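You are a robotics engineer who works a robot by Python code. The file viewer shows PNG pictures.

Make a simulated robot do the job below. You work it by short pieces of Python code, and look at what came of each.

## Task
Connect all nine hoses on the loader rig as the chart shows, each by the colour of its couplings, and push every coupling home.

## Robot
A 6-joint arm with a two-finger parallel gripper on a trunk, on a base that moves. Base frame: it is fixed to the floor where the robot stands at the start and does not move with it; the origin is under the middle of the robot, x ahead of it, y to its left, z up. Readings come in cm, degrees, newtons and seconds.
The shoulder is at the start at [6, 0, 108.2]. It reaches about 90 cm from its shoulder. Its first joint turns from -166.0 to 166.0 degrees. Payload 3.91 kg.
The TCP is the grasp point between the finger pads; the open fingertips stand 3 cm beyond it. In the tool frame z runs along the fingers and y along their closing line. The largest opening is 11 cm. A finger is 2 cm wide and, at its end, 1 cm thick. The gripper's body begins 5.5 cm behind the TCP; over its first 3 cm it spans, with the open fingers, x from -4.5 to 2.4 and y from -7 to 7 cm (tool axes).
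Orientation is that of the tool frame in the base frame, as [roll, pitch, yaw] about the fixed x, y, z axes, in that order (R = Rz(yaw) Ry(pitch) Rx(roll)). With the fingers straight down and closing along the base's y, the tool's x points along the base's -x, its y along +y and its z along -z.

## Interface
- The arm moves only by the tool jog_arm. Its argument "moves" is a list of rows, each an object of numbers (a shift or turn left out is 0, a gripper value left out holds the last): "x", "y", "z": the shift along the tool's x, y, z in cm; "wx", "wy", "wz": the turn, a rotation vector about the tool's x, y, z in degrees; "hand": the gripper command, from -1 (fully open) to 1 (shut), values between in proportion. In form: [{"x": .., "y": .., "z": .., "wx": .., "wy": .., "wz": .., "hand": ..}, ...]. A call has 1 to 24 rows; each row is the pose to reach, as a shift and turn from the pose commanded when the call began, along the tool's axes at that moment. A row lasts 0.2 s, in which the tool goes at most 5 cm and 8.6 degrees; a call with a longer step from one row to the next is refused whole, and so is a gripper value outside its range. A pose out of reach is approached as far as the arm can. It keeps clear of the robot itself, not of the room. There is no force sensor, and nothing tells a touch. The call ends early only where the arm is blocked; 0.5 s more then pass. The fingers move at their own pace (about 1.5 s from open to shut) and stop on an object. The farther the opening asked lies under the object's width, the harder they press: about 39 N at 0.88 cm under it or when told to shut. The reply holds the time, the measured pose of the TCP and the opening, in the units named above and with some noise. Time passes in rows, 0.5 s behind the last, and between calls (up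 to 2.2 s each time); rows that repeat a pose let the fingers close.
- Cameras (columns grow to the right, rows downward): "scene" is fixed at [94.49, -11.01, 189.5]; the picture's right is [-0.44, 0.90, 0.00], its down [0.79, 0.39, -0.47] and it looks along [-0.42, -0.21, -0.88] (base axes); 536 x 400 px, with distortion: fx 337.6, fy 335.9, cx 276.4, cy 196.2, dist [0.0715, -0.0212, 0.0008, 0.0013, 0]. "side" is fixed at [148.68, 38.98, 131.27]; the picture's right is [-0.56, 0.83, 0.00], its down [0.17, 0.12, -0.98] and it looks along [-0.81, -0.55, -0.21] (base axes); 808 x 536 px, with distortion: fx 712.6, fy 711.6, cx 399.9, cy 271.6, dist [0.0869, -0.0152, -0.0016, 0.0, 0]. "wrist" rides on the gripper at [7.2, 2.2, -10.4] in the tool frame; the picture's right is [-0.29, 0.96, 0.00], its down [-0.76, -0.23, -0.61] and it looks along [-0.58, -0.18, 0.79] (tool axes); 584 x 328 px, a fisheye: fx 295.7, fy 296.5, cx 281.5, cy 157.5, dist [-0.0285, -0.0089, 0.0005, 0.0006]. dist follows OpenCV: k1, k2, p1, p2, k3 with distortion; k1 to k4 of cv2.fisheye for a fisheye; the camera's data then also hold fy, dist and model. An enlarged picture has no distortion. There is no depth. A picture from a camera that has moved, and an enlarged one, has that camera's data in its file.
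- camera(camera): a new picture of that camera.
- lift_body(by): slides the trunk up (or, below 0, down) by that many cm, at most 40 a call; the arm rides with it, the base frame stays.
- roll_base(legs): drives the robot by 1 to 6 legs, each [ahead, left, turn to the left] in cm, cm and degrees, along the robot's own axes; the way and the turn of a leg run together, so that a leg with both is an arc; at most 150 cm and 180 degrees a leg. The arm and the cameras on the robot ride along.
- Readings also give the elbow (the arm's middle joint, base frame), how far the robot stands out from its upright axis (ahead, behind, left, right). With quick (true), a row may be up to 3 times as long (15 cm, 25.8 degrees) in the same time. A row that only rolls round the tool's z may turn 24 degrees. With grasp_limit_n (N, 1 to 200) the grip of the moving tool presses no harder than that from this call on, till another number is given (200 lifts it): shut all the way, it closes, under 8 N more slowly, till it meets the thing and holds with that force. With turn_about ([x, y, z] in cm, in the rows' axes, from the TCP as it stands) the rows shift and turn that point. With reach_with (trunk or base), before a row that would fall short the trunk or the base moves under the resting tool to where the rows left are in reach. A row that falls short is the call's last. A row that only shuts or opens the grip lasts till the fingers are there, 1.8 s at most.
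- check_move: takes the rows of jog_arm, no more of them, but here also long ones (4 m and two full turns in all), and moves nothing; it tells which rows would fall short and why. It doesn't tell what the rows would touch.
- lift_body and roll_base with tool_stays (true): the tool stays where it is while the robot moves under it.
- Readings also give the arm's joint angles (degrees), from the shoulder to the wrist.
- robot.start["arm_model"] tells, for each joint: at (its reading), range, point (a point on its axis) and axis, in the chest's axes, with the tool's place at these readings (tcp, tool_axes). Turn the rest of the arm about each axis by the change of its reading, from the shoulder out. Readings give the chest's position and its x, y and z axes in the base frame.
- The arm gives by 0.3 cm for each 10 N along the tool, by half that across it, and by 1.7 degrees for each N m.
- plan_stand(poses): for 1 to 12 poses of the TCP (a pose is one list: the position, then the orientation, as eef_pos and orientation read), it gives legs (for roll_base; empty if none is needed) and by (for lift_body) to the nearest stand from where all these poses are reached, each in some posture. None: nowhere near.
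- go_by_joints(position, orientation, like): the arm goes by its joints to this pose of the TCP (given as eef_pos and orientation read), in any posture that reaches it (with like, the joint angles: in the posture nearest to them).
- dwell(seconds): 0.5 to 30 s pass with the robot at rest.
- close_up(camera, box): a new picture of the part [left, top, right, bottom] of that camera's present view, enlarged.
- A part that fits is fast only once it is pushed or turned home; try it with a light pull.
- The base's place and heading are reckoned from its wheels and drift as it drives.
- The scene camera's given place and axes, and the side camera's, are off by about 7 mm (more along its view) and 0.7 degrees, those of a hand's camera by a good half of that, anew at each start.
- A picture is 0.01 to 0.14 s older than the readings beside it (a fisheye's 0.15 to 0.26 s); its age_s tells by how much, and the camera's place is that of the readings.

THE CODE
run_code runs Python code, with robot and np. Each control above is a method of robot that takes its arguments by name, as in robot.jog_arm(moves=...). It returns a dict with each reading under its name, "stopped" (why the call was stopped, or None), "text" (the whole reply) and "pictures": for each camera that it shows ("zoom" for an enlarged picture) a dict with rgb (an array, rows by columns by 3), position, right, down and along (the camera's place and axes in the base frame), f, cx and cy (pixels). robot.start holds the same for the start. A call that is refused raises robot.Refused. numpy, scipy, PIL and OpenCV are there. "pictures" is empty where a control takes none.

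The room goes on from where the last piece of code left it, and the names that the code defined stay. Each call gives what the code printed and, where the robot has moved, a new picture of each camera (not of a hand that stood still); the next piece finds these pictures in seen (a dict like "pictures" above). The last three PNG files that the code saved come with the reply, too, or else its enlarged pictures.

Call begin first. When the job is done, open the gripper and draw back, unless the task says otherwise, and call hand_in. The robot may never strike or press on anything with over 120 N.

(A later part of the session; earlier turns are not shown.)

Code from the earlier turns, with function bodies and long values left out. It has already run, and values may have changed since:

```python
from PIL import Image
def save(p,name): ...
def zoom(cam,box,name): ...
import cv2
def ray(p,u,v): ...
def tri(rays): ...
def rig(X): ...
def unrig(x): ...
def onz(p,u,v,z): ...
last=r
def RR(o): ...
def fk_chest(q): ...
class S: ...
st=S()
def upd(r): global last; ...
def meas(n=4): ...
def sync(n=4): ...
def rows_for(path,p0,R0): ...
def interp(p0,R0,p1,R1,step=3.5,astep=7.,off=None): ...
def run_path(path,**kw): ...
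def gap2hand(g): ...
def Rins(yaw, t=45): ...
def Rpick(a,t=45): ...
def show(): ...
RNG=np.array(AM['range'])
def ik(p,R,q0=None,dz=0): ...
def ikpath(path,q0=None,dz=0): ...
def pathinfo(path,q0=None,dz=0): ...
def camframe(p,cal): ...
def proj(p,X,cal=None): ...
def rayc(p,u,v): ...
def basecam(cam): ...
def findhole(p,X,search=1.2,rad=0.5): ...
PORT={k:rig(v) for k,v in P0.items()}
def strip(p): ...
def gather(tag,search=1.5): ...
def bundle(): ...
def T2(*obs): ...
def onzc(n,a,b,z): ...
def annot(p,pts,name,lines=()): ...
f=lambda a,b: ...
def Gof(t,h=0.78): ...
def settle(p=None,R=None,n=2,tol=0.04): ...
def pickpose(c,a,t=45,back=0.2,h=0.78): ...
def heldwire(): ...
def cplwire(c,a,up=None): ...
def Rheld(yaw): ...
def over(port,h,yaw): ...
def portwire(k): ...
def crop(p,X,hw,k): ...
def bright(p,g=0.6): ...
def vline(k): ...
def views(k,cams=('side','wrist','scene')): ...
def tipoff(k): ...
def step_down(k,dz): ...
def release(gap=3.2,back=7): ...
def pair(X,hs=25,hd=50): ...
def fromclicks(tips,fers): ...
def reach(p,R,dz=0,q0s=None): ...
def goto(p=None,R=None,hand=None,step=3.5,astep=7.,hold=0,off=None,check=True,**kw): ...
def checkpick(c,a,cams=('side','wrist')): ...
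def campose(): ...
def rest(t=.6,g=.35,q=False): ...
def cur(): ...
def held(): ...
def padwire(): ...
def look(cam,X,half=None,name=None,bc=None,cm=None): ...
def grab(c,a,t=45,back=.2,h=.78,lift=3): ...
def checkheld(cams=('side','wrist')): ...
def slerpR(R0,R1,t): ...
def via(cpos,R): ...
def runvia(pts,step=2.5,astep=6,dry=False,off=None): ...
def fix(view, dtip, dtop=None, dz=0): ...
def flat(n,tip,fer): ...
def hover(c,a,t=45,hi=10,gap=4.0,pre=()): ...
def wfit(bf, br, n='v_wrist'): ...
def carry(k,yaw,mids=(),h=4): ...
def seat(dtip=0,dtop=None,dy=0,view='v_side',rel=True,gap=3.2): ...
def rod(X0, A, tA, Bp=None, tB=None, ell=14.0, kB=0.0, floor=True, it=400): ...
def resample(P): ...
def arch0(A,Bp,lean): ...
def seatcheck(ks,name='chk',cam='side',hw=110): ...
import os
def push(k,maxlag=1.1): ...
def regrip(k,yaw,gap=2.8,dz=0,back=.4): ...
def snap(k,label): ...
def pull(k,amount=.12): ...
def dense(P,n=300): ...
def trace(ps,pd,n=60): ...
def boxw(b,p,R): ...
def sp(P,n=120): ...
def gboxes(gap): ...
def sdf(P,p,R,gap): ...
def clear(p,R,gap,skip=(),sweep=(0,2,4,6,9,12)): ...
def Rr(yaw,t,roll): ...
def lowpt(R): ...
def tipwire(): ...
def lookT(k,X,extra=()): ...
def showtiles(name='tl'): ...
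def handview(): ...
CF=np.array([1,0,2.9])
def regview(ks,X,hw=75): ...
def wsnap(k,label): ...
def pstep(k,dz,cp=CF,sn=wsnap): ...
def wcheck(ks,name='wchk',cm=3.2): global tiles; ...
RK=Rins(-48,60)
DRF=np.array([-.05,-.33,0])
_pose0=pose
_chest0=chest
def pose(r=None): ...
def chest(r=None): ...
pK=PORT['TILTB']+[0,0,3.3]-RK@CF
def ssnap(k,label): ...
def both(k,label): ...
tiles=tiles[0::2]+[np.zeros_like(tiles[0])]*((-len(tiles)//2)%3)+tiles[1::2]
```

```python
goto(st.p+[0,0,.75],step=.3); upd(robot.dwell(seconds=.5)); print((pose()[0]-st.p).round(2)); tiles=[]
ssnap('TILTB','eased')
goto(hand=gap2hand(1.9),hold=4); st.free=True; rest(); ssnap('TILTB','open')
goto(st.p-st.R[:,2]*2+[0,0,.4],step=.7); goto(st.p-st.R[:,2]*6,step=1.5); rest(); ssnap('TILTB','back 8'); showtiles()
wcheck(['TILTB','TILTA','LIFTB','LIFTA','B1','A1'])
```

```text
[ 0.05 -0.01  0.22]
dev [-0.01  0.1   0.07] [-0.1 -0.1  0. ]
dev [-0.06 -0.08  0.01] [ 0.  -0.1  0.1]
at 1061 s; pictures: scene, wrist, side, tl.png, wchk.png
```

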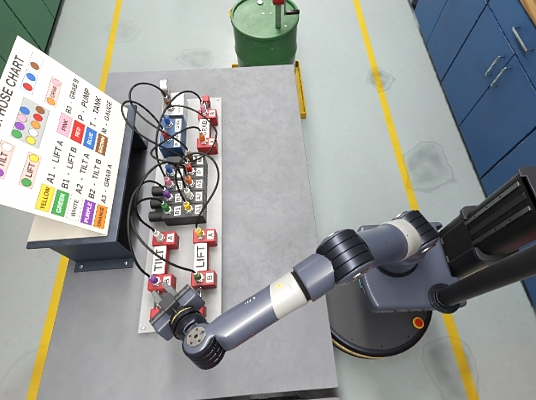

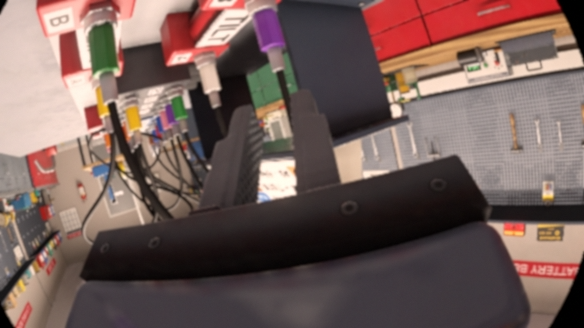

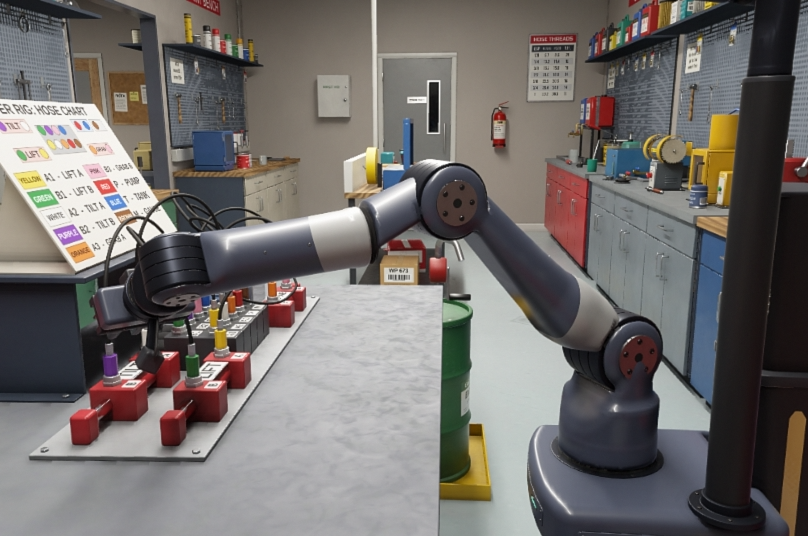

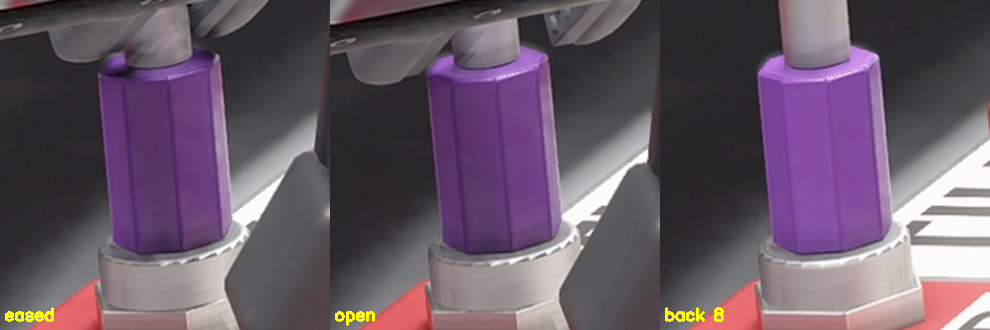

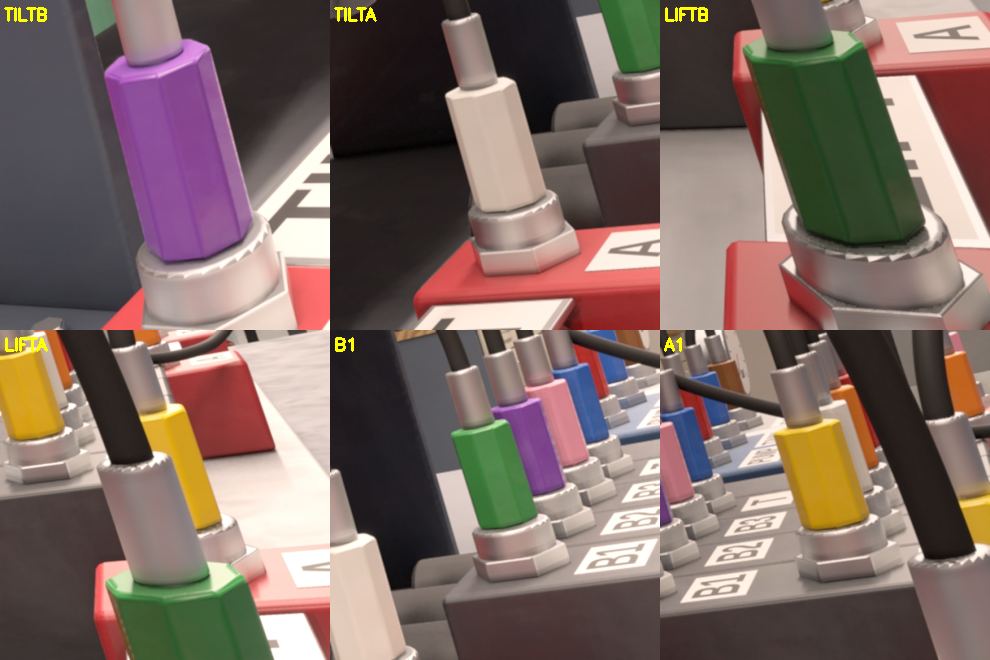

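```python
runvia([(pK-RK[:,2]*17+[0,0,.5],RK),(np.array([59,-63,110.]),Rins(-30,52))],step=3,astep=6); goto(hand=-1.,hold=2)
print(RNG.tolist())
runvia([(np.array([48,-62,104.]),Rins(-15,58)),(np.array([43.5,-63,97.]),Rins(-12,62))],step=2.5,astep=5); rest(); show()
def wcheck(ks,name='wchk',half=24):
    global tiles
    tiles=[]
    for k in ks:
        X=PORT[k]+[0,0,.9]; p=bright(look('wrist',X,half=half),.75)
        im=cv2.resize(np.asarray(p['rgb']).astype(np.uint8),(330,330),interpolation=cv2.INTER_AREA)[::-1,::-1].copy()
        cv2.putText(im,k,(4,20),cv2.FONT_HERSHEY_SIMPLEX,.55,(255,255,0),2); tiles.append(im)
    showtiles(name)
wcheck(['LIFTA','LIFTB','TILTA','TILTB','A1','B1'])
```

```text
{'ok': np.True_, 'minJ6': np.float64(63.2), 'maxdq': np.float64(10.6), 'err': np.float64(0.0), 'qend': array([-39.,  17.,   0.,  88., -55.,  63.,  88.]), 'qmin': array([-39.,  17.,   0.,  41., -60.,  63.,  86.]), 'qmax': array([-28.,  54.,   0.,  88., -55.,  80.,  90.])}
[[-164.0, 164.0], [-84.0, 118.0], [0.0, 0.0], [2.0, 152.0], [-164.0, 164.0], [-115.0, 115.0], [-172.0, 172.0]]
{'ok': np.True_, 'minJ6': np.float64(24.3), 'maxdq': np.float64(15.5), 'err': np.float64(0.0), 'qend': array([ -10.,   18.,    0.,  121., -136.,   26.,  149.]), 'qmin': array([ -37.,    8.,    0.,   93., -136.,   24.,   89.]), 'qmax': array([-10.,  18.,   0., 121., -57.,  58., 149.])}
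dev [0.08 0.06 0.08] [ 0.  -0.3  0.1]
t 1069.7 tcp [ 43.58 -62.94  97.08] cmd [ 43.53 -62.98  97.03] gap 11.01 q [-10.4, 17.6, 0.0, 121.5, -136.0, 26.3, 149.3] chest [ 43.4 -11.6  98.4]
at 1070 s; pictures: scene, wrist, side, wchk.png
```

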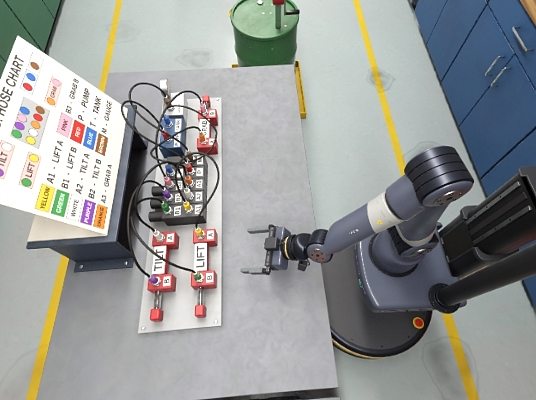

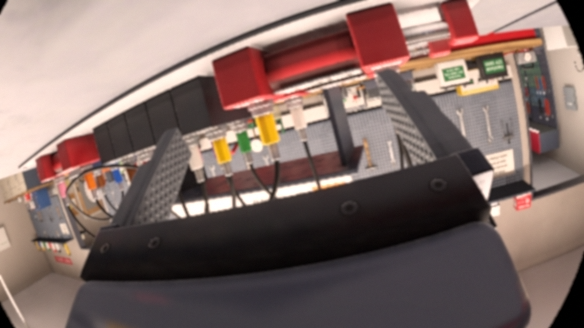

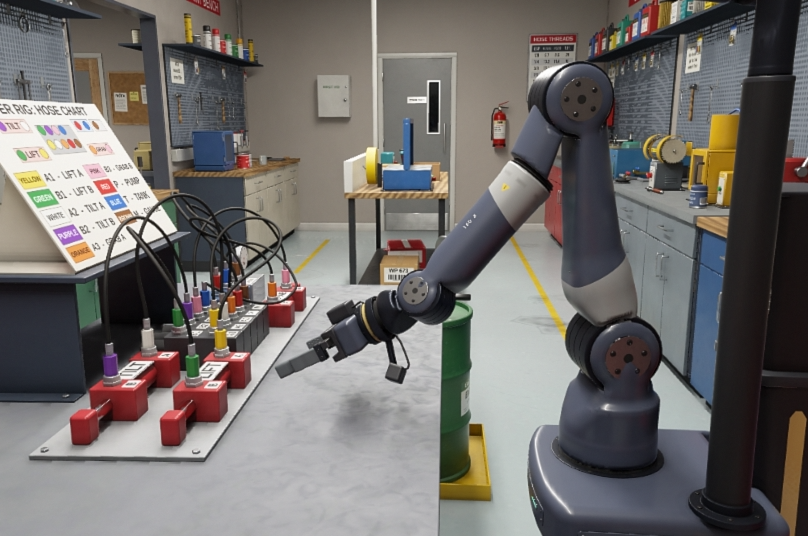

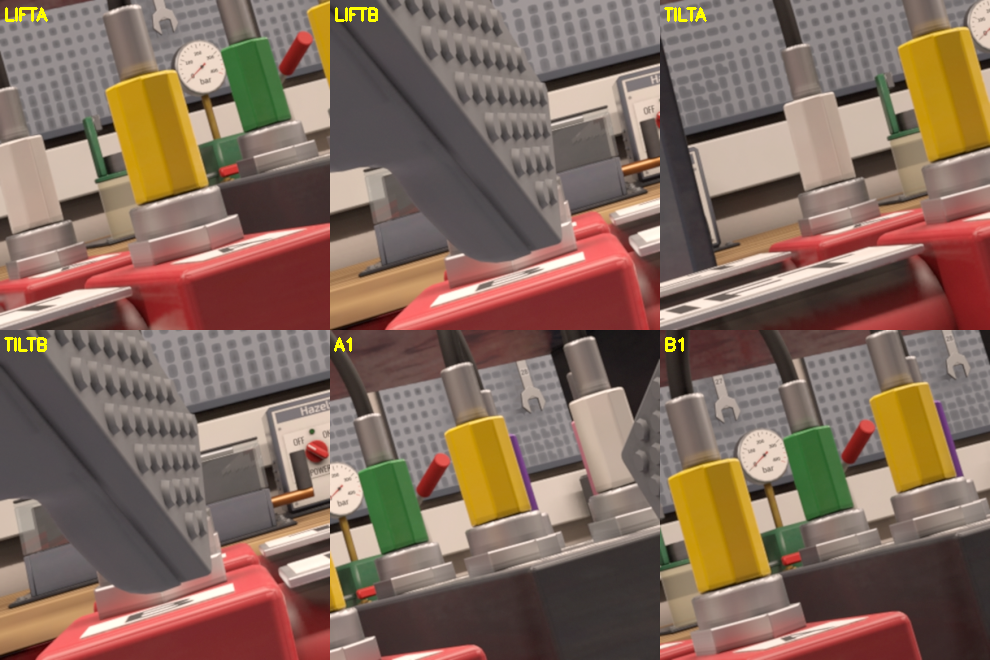

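```python
goto(np.array([47.5,-63,97.]),Rins(-12,62),step=2); rest()
wcheck(['LIFTB','TILTB']); keep=tiles[:]
pts=[(np.array([40,-62,104.]),Rins(-5,42)),(np.array([24,-62,103.]),Rins(0,42)),(np.array([20,-63,97.9]),Rins(0,60))]
runvia(pts,step=2.5,astep=4); rest(); show()
wcheck(['A2','A3','P','M']); tiles=keep+tiles; showtiles('wchk')
wcheck(['B2','B3','T'],'wchk2')
```

```text
dev [-0.   -0.07  0.04] [-0.1 -0.2  0. ]
{'ok': np.True_, 'minJ6': np.float64(12.3), 'maxdq': np.float64(39.0), 'err': np.float64(0.0), 'qend': array([  38.,   25.,    0.,  106.,   97.,   34., -121.]), 'qmin': array([ -15.,    6.,    0.,   98., -116.,   12., -121.]), 'qmax': array([ 38.,  25.,   0., 119.,  97.,  35., 131.])}
Traceback (most recent call last):
  File "code149", line 4, in <module>
    runvia(pts,step=2.5,astep=4); rest(); show()
    ~~~~~~^^^^^^^^^^^^^^^^^^^^^^
  File "code32", line 11, in runvia
    if not i['ok'] or i['maxdq']>25: raise RuntimeError('path refused by my check')
                                     ^^^^^^^^^^^^^^^^^^^^^^^^^^^^^^^^^^^^^^^^^^^^^^
RuntimeError: path refused by my check
at 1071 s; pictures: scene, wrist, side, wchk.png
```

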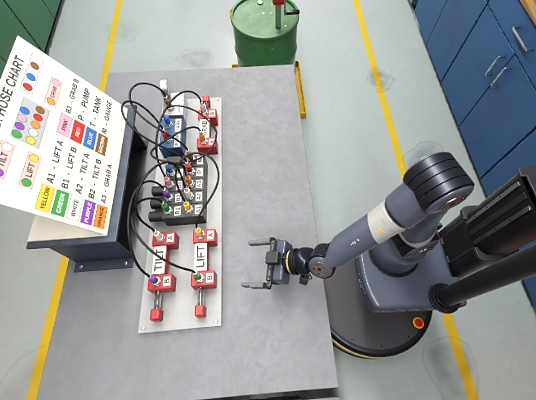

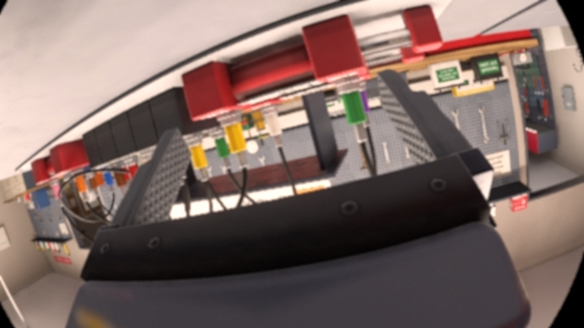

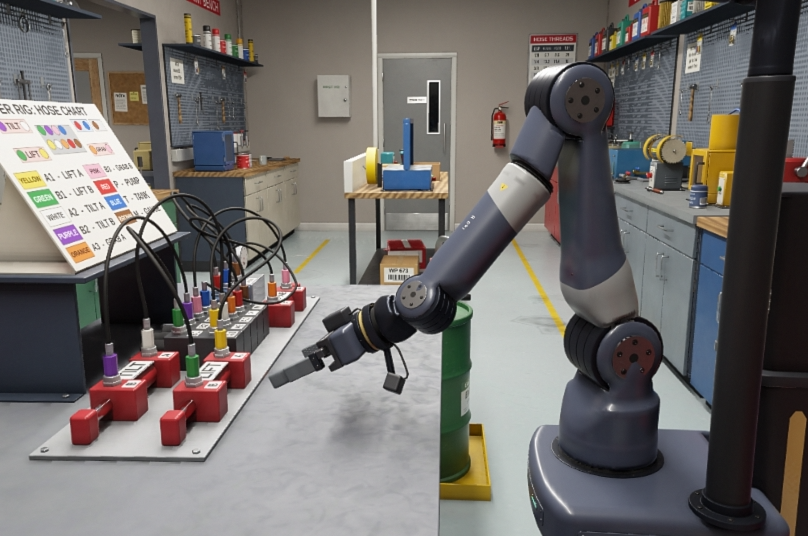

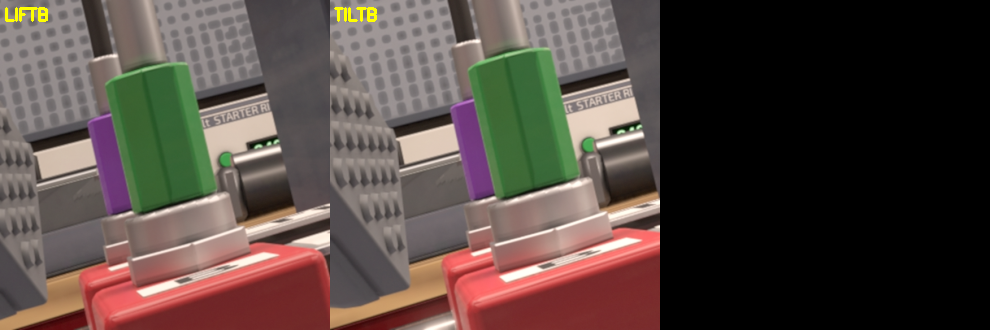

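```python
p=bright(look('wrist',PORT['LIFTB']+[0,0,.3],half=16),.7); Image.fromarray(np.asarray(p['rgb']).astype(np.uint8)[::-1,::-1]).save('lb.png')
pts=[(np.array([48,-60,106.]),Rins(-15,45)),(np.array([42,-60,108.]),Rins(-5,30)),(np.array([26,-61,106.]),Rins(0,32)),(np.array([20,-62,101.]),Rins(0,50)),(np.array([19,-63,98.1]),Rins(0,60))]
runvia(pts,step=2,astep=3.5); rest(); show()
wcheck(['A2','A3','P','M','B2','T'])
```

```text
{'ok': np.True_, 'minJ6': np.float64(24.2), 'maxdq': np.float64(21.1), 'err': np.float64(0.0), 'qend': array([  39.,   26.,    0.,  105.,   95.,   35., -119.]), 'qmin': array([ -19.,    3.,    0.,   92., -106.,   24., -119.]), 'qmax': array([ 39.,  26.,   0., 118.,  95.,  49., 124.])}
dev [-0.03  0.02  0.02] [ 0.3  0.3 -0.2]
t 1078.9 tcp [ 18.97 -62.98  98.12] cmd [ 18.99 -62.99  98.11] gap 11.01 q [39.2, 25.7, 0.0, 104.9, 94.3, 34.6, -119.0] chest [ 43.3 -11.6  98.4]
at 1079 s; pictures: scene, wrist, side, lb.png, wchk.png
```

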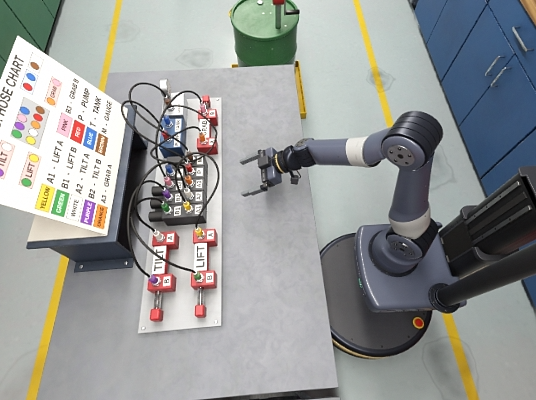

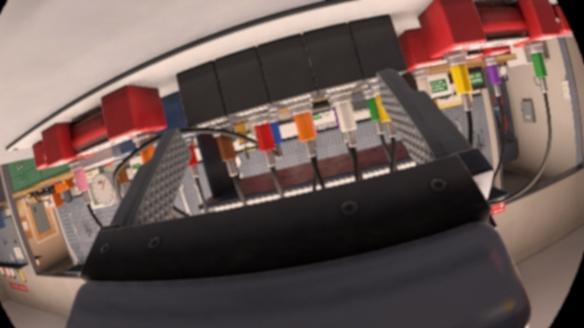

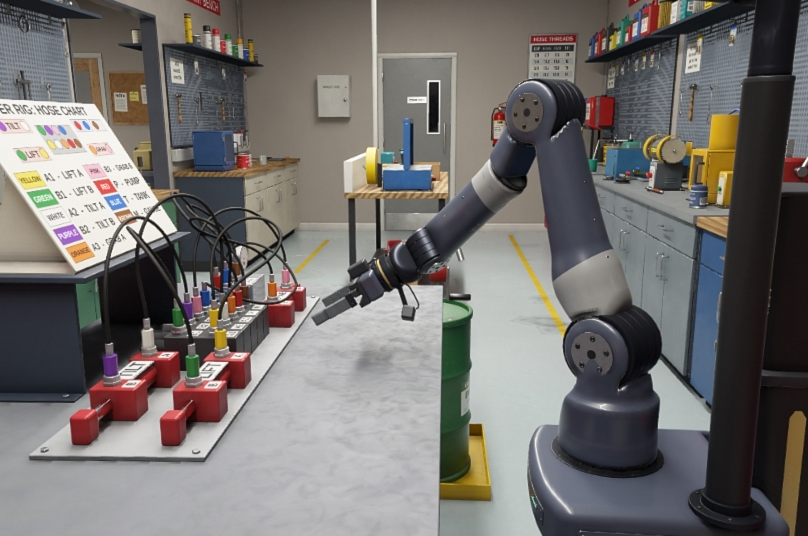

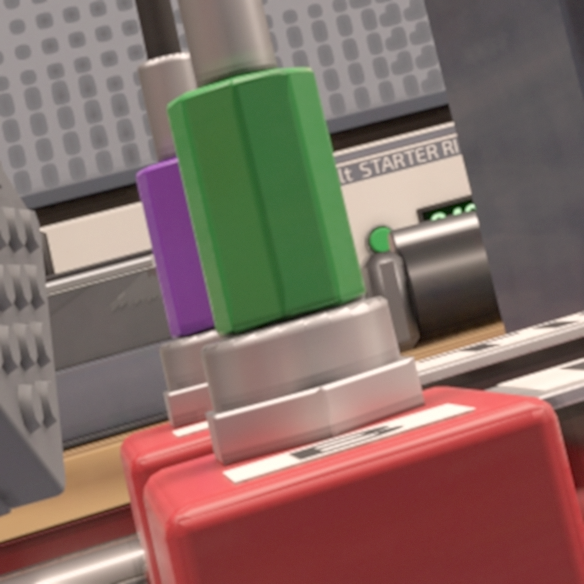

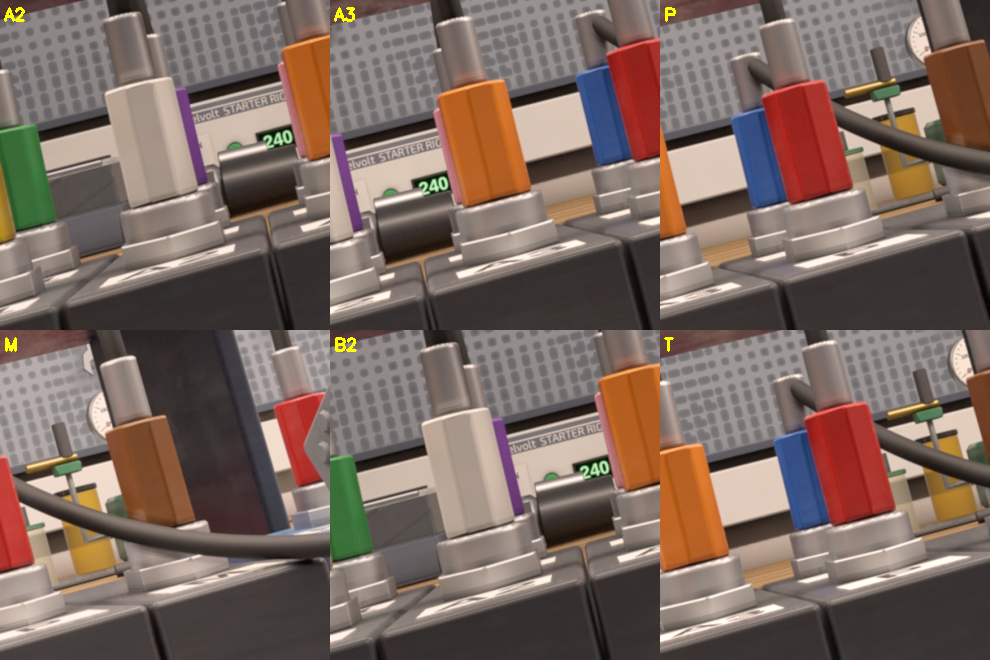

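```python
runvia([(np.array([10,-63,98.1]),Rins(15,60))],step=2,astep=3.5); rest()
wcheck(['B1','B2','B3','T','M','A1'],'w1')
runvia([(np.array([1,-63,98.1]),Rins(-15,60))],step=2,astep=3.5); rest(); show()
wcheck(['PUMP','TANK','GAUGE','GRABA','GRABB'],'w2')
```

```text
{'ok': np.True_, 'minJ6': np.float64(39.0), 'maxdq': np.float64(4.9), 'err': np.float64(0.0), 'qend': array([  51.,   38.,    0.,   84.,   73.,   57., -111.]), 'qmin': array([  42.,   28.,    0.,   84.,   73.,   39., -117.]), 'qmax': array([  51.,   38.,    0.,  101.,   89.,   57., -111.])}
dev [-0.1   0.2  -0.13] [-0.   0.1 -0.4]
{'ok': np.True_, 'minJ6': np.float64(32.4), 'maxdq': np.float64(2.9), 'err': np.float64(0.0), 'qend': array([  51.,   38.,    0.,   84.,   84.,   32., -104.]), 'qmin': array([  51.,   38.,    0.,   84.,   74.,   32., -111.]), 'qmax': array([  52.,   38.,    0.,   85.,   84.,   55., -104.])}
dev [-0.05 -0.01 -0.05] [-0.3 -0.3  0.4]
t 1083.8 tcp [  0.95 -63.01  98.05] cmd [  0.98 -63.01  98.08] gap 11.01 q [51.1, 38.4, 0.0, 84.0, 84.1, 32.9, -104.2] chest [ 43.3 -11.7  98.4]
at 1084 s; pictures: scene, wrist, side, w1.png, w2.png
```

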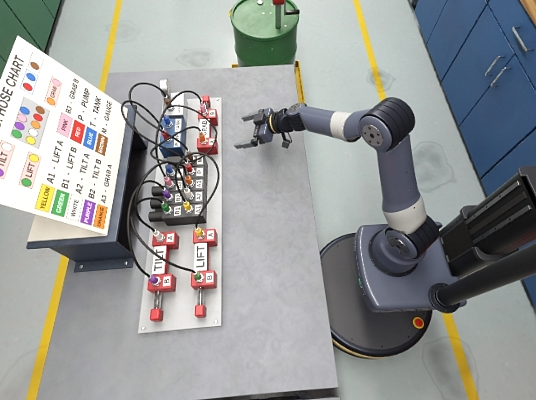

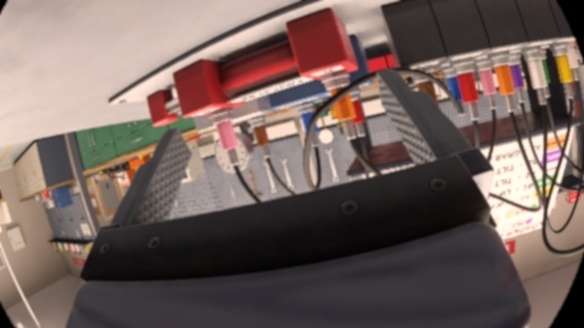

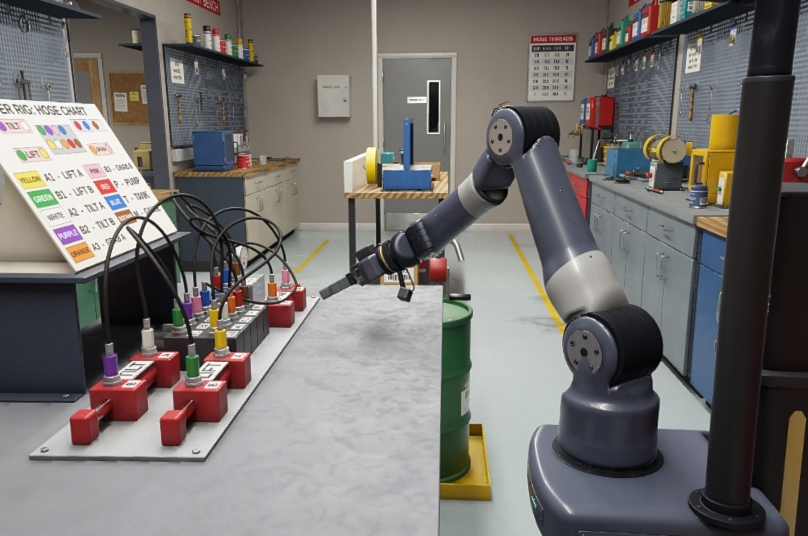

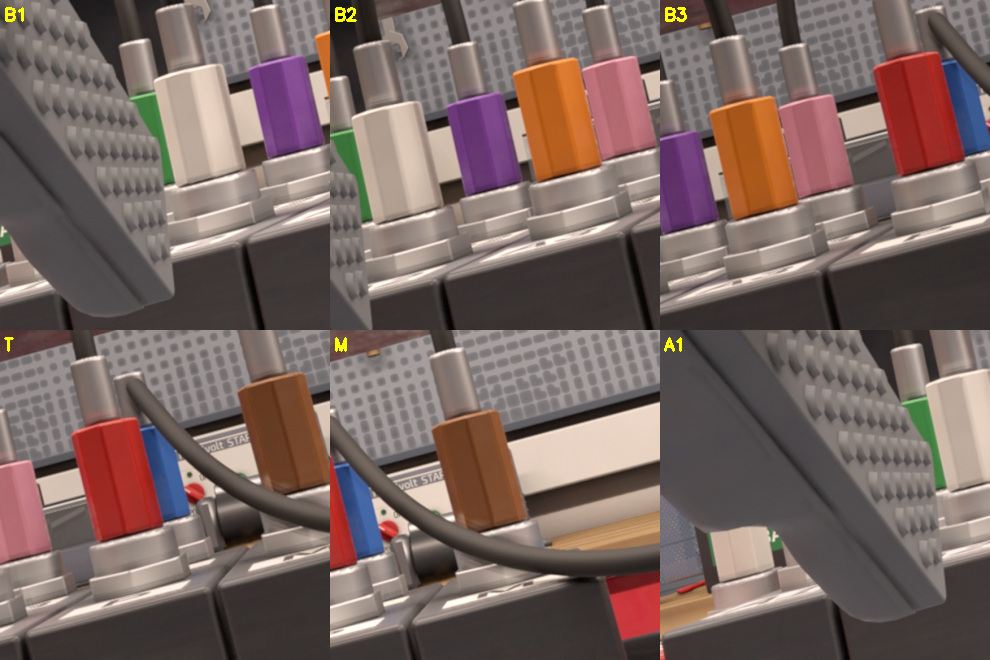

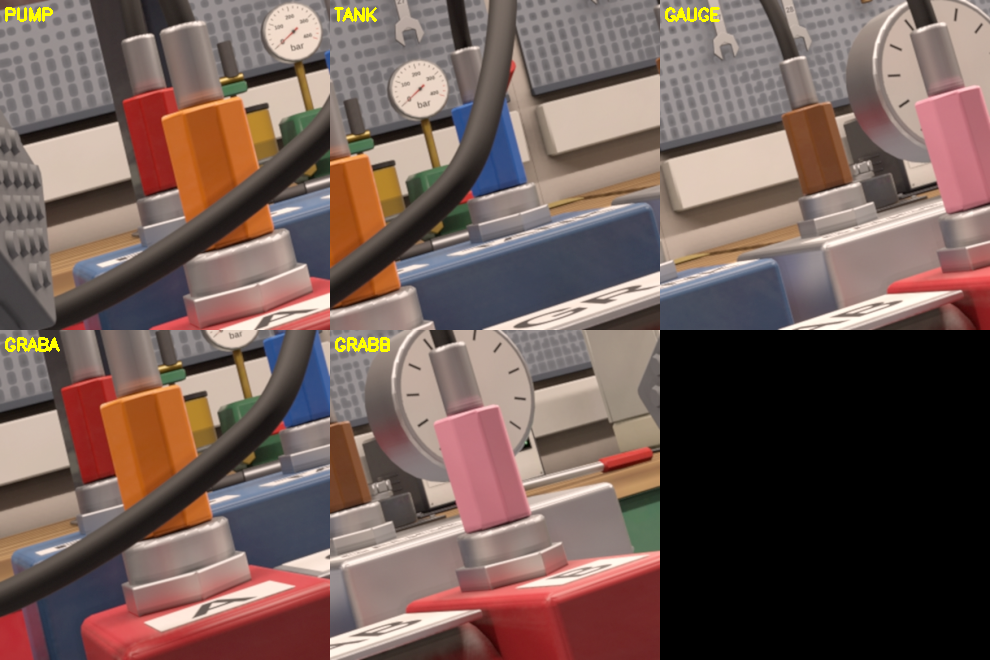

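```python
runvia([(np.array([8,-56,108.]),Rins(-10,45)),(np.array([22,-50,118.]),Rins(-5,30))],step=3,astep=5); rest(); upd(robot.dwell(seconds=15)); show()
a1=look('scene',[2,-84,97.],half=55); a2=look('scene',[34,-85,97.],half=70); a3=robot.close_up(camera='scene',box=[0,30,170,240])['pictures']['zoom']
Image.fromarray(np.vstack([np.asarray(a1['rgb']),np.asarray(a2['rgb'])]).astype(np.uint8)).save('fin.png'); save(a3,'chart.png')
seatcheck(['A1','A2','A3','B1','B2','B3','P','T','M','LIFTA','LIFTB','TILTA','TILTB','GRABA','GRABB','PUMP','TANK','GAUGE'],'tmp2'); os.remove('tmp.png')
im=Image.open('tmp2.png'); im=np.array(im); os.remove('tmp2.png'); h=im.shape[0]//2; Image.fromarray(np.hstack([im[:h],im[h:]])).save('all.png')
```

```text
{'ok': np.True_, 'minJ6': np.float64(33.9), 'maxdq': np.float64(9.8), 'err': np.float64(0.0), 'qend': array([ 40.,  -1.,   0.,  84.,  18.,  73., -39.]), 'qmin': array([ 40.,  -1.,   0.,  84.,  18.,  34., -95.]), 'qmax': array([ 52.,  34.,   0.,  87.,  74.,  73., -39.])}
dev [ 0.03  0.   -0.26] [-0.3 -0.1  0. ]
t 1102.7 tcp [ 22.03 -50.   117.74] cmd [ 22.01 -50.   117.91] gap 11.01 q [40.7, -1.2, 0.0, 84.8, 18.9, 72.6, -39.5] chest [ 43.4 -11.6  98.4]
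at 1103 s; pictures: scene, wrist, side, fin.png, chart.png, all.png
```

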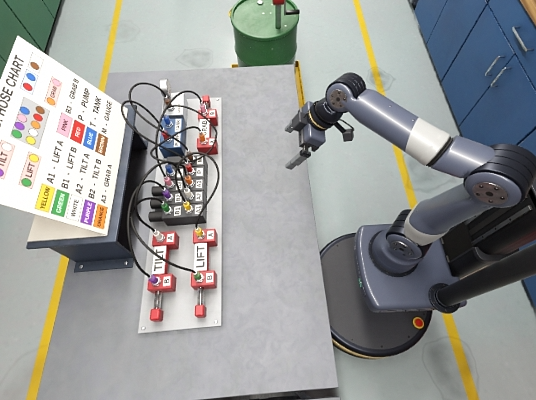

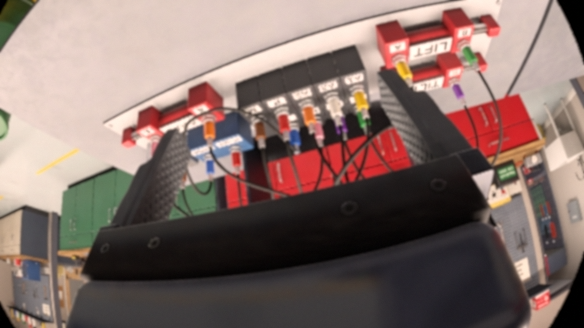

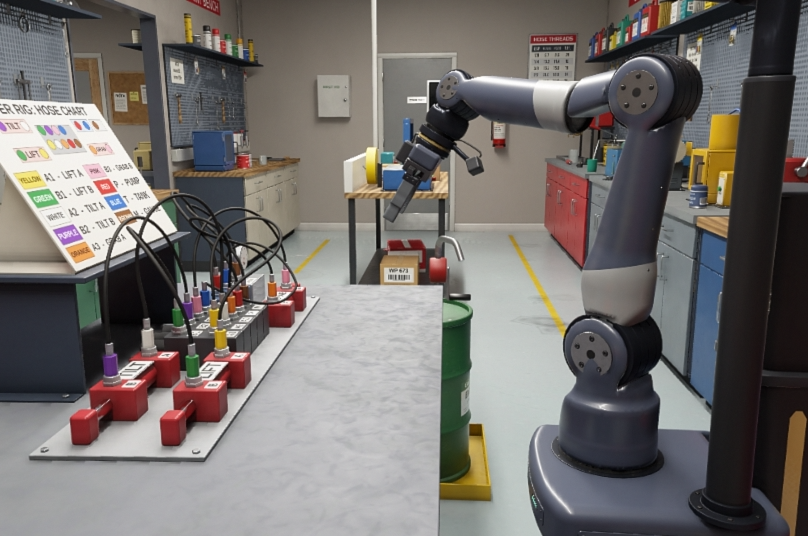

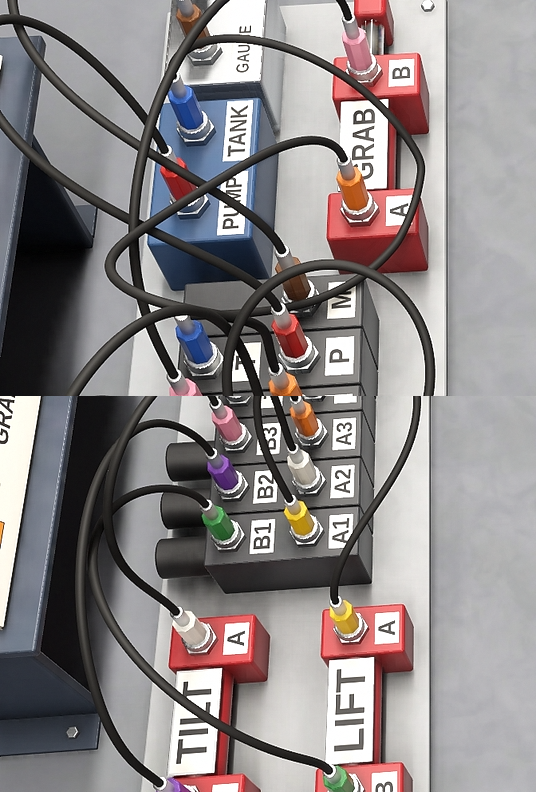

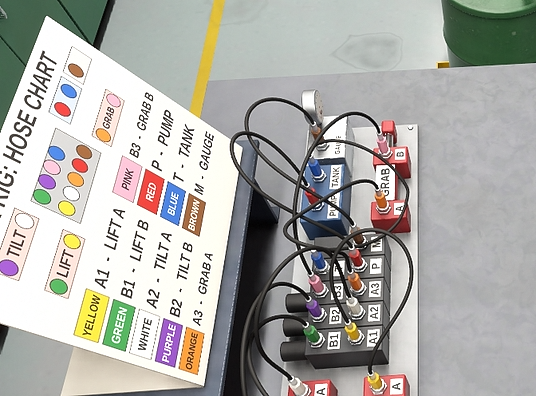

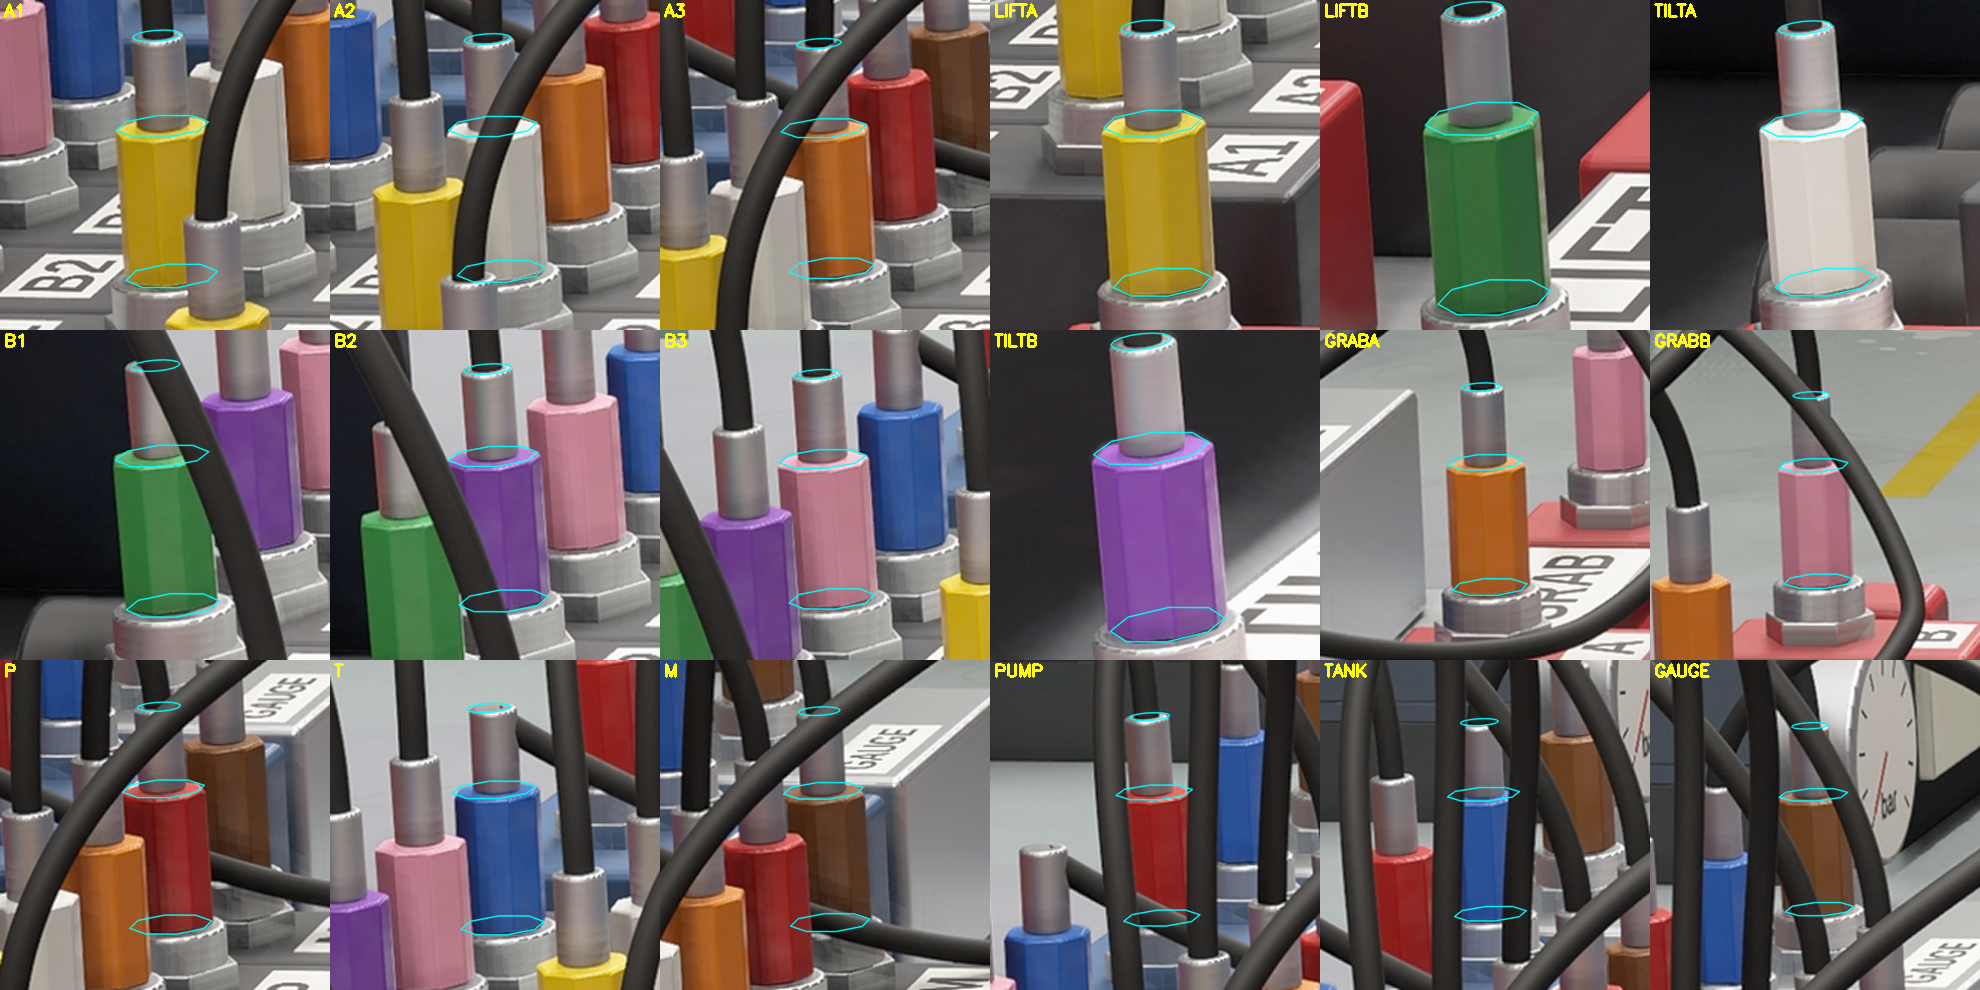

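Request:
hand_in()

```text
Handed in.
```

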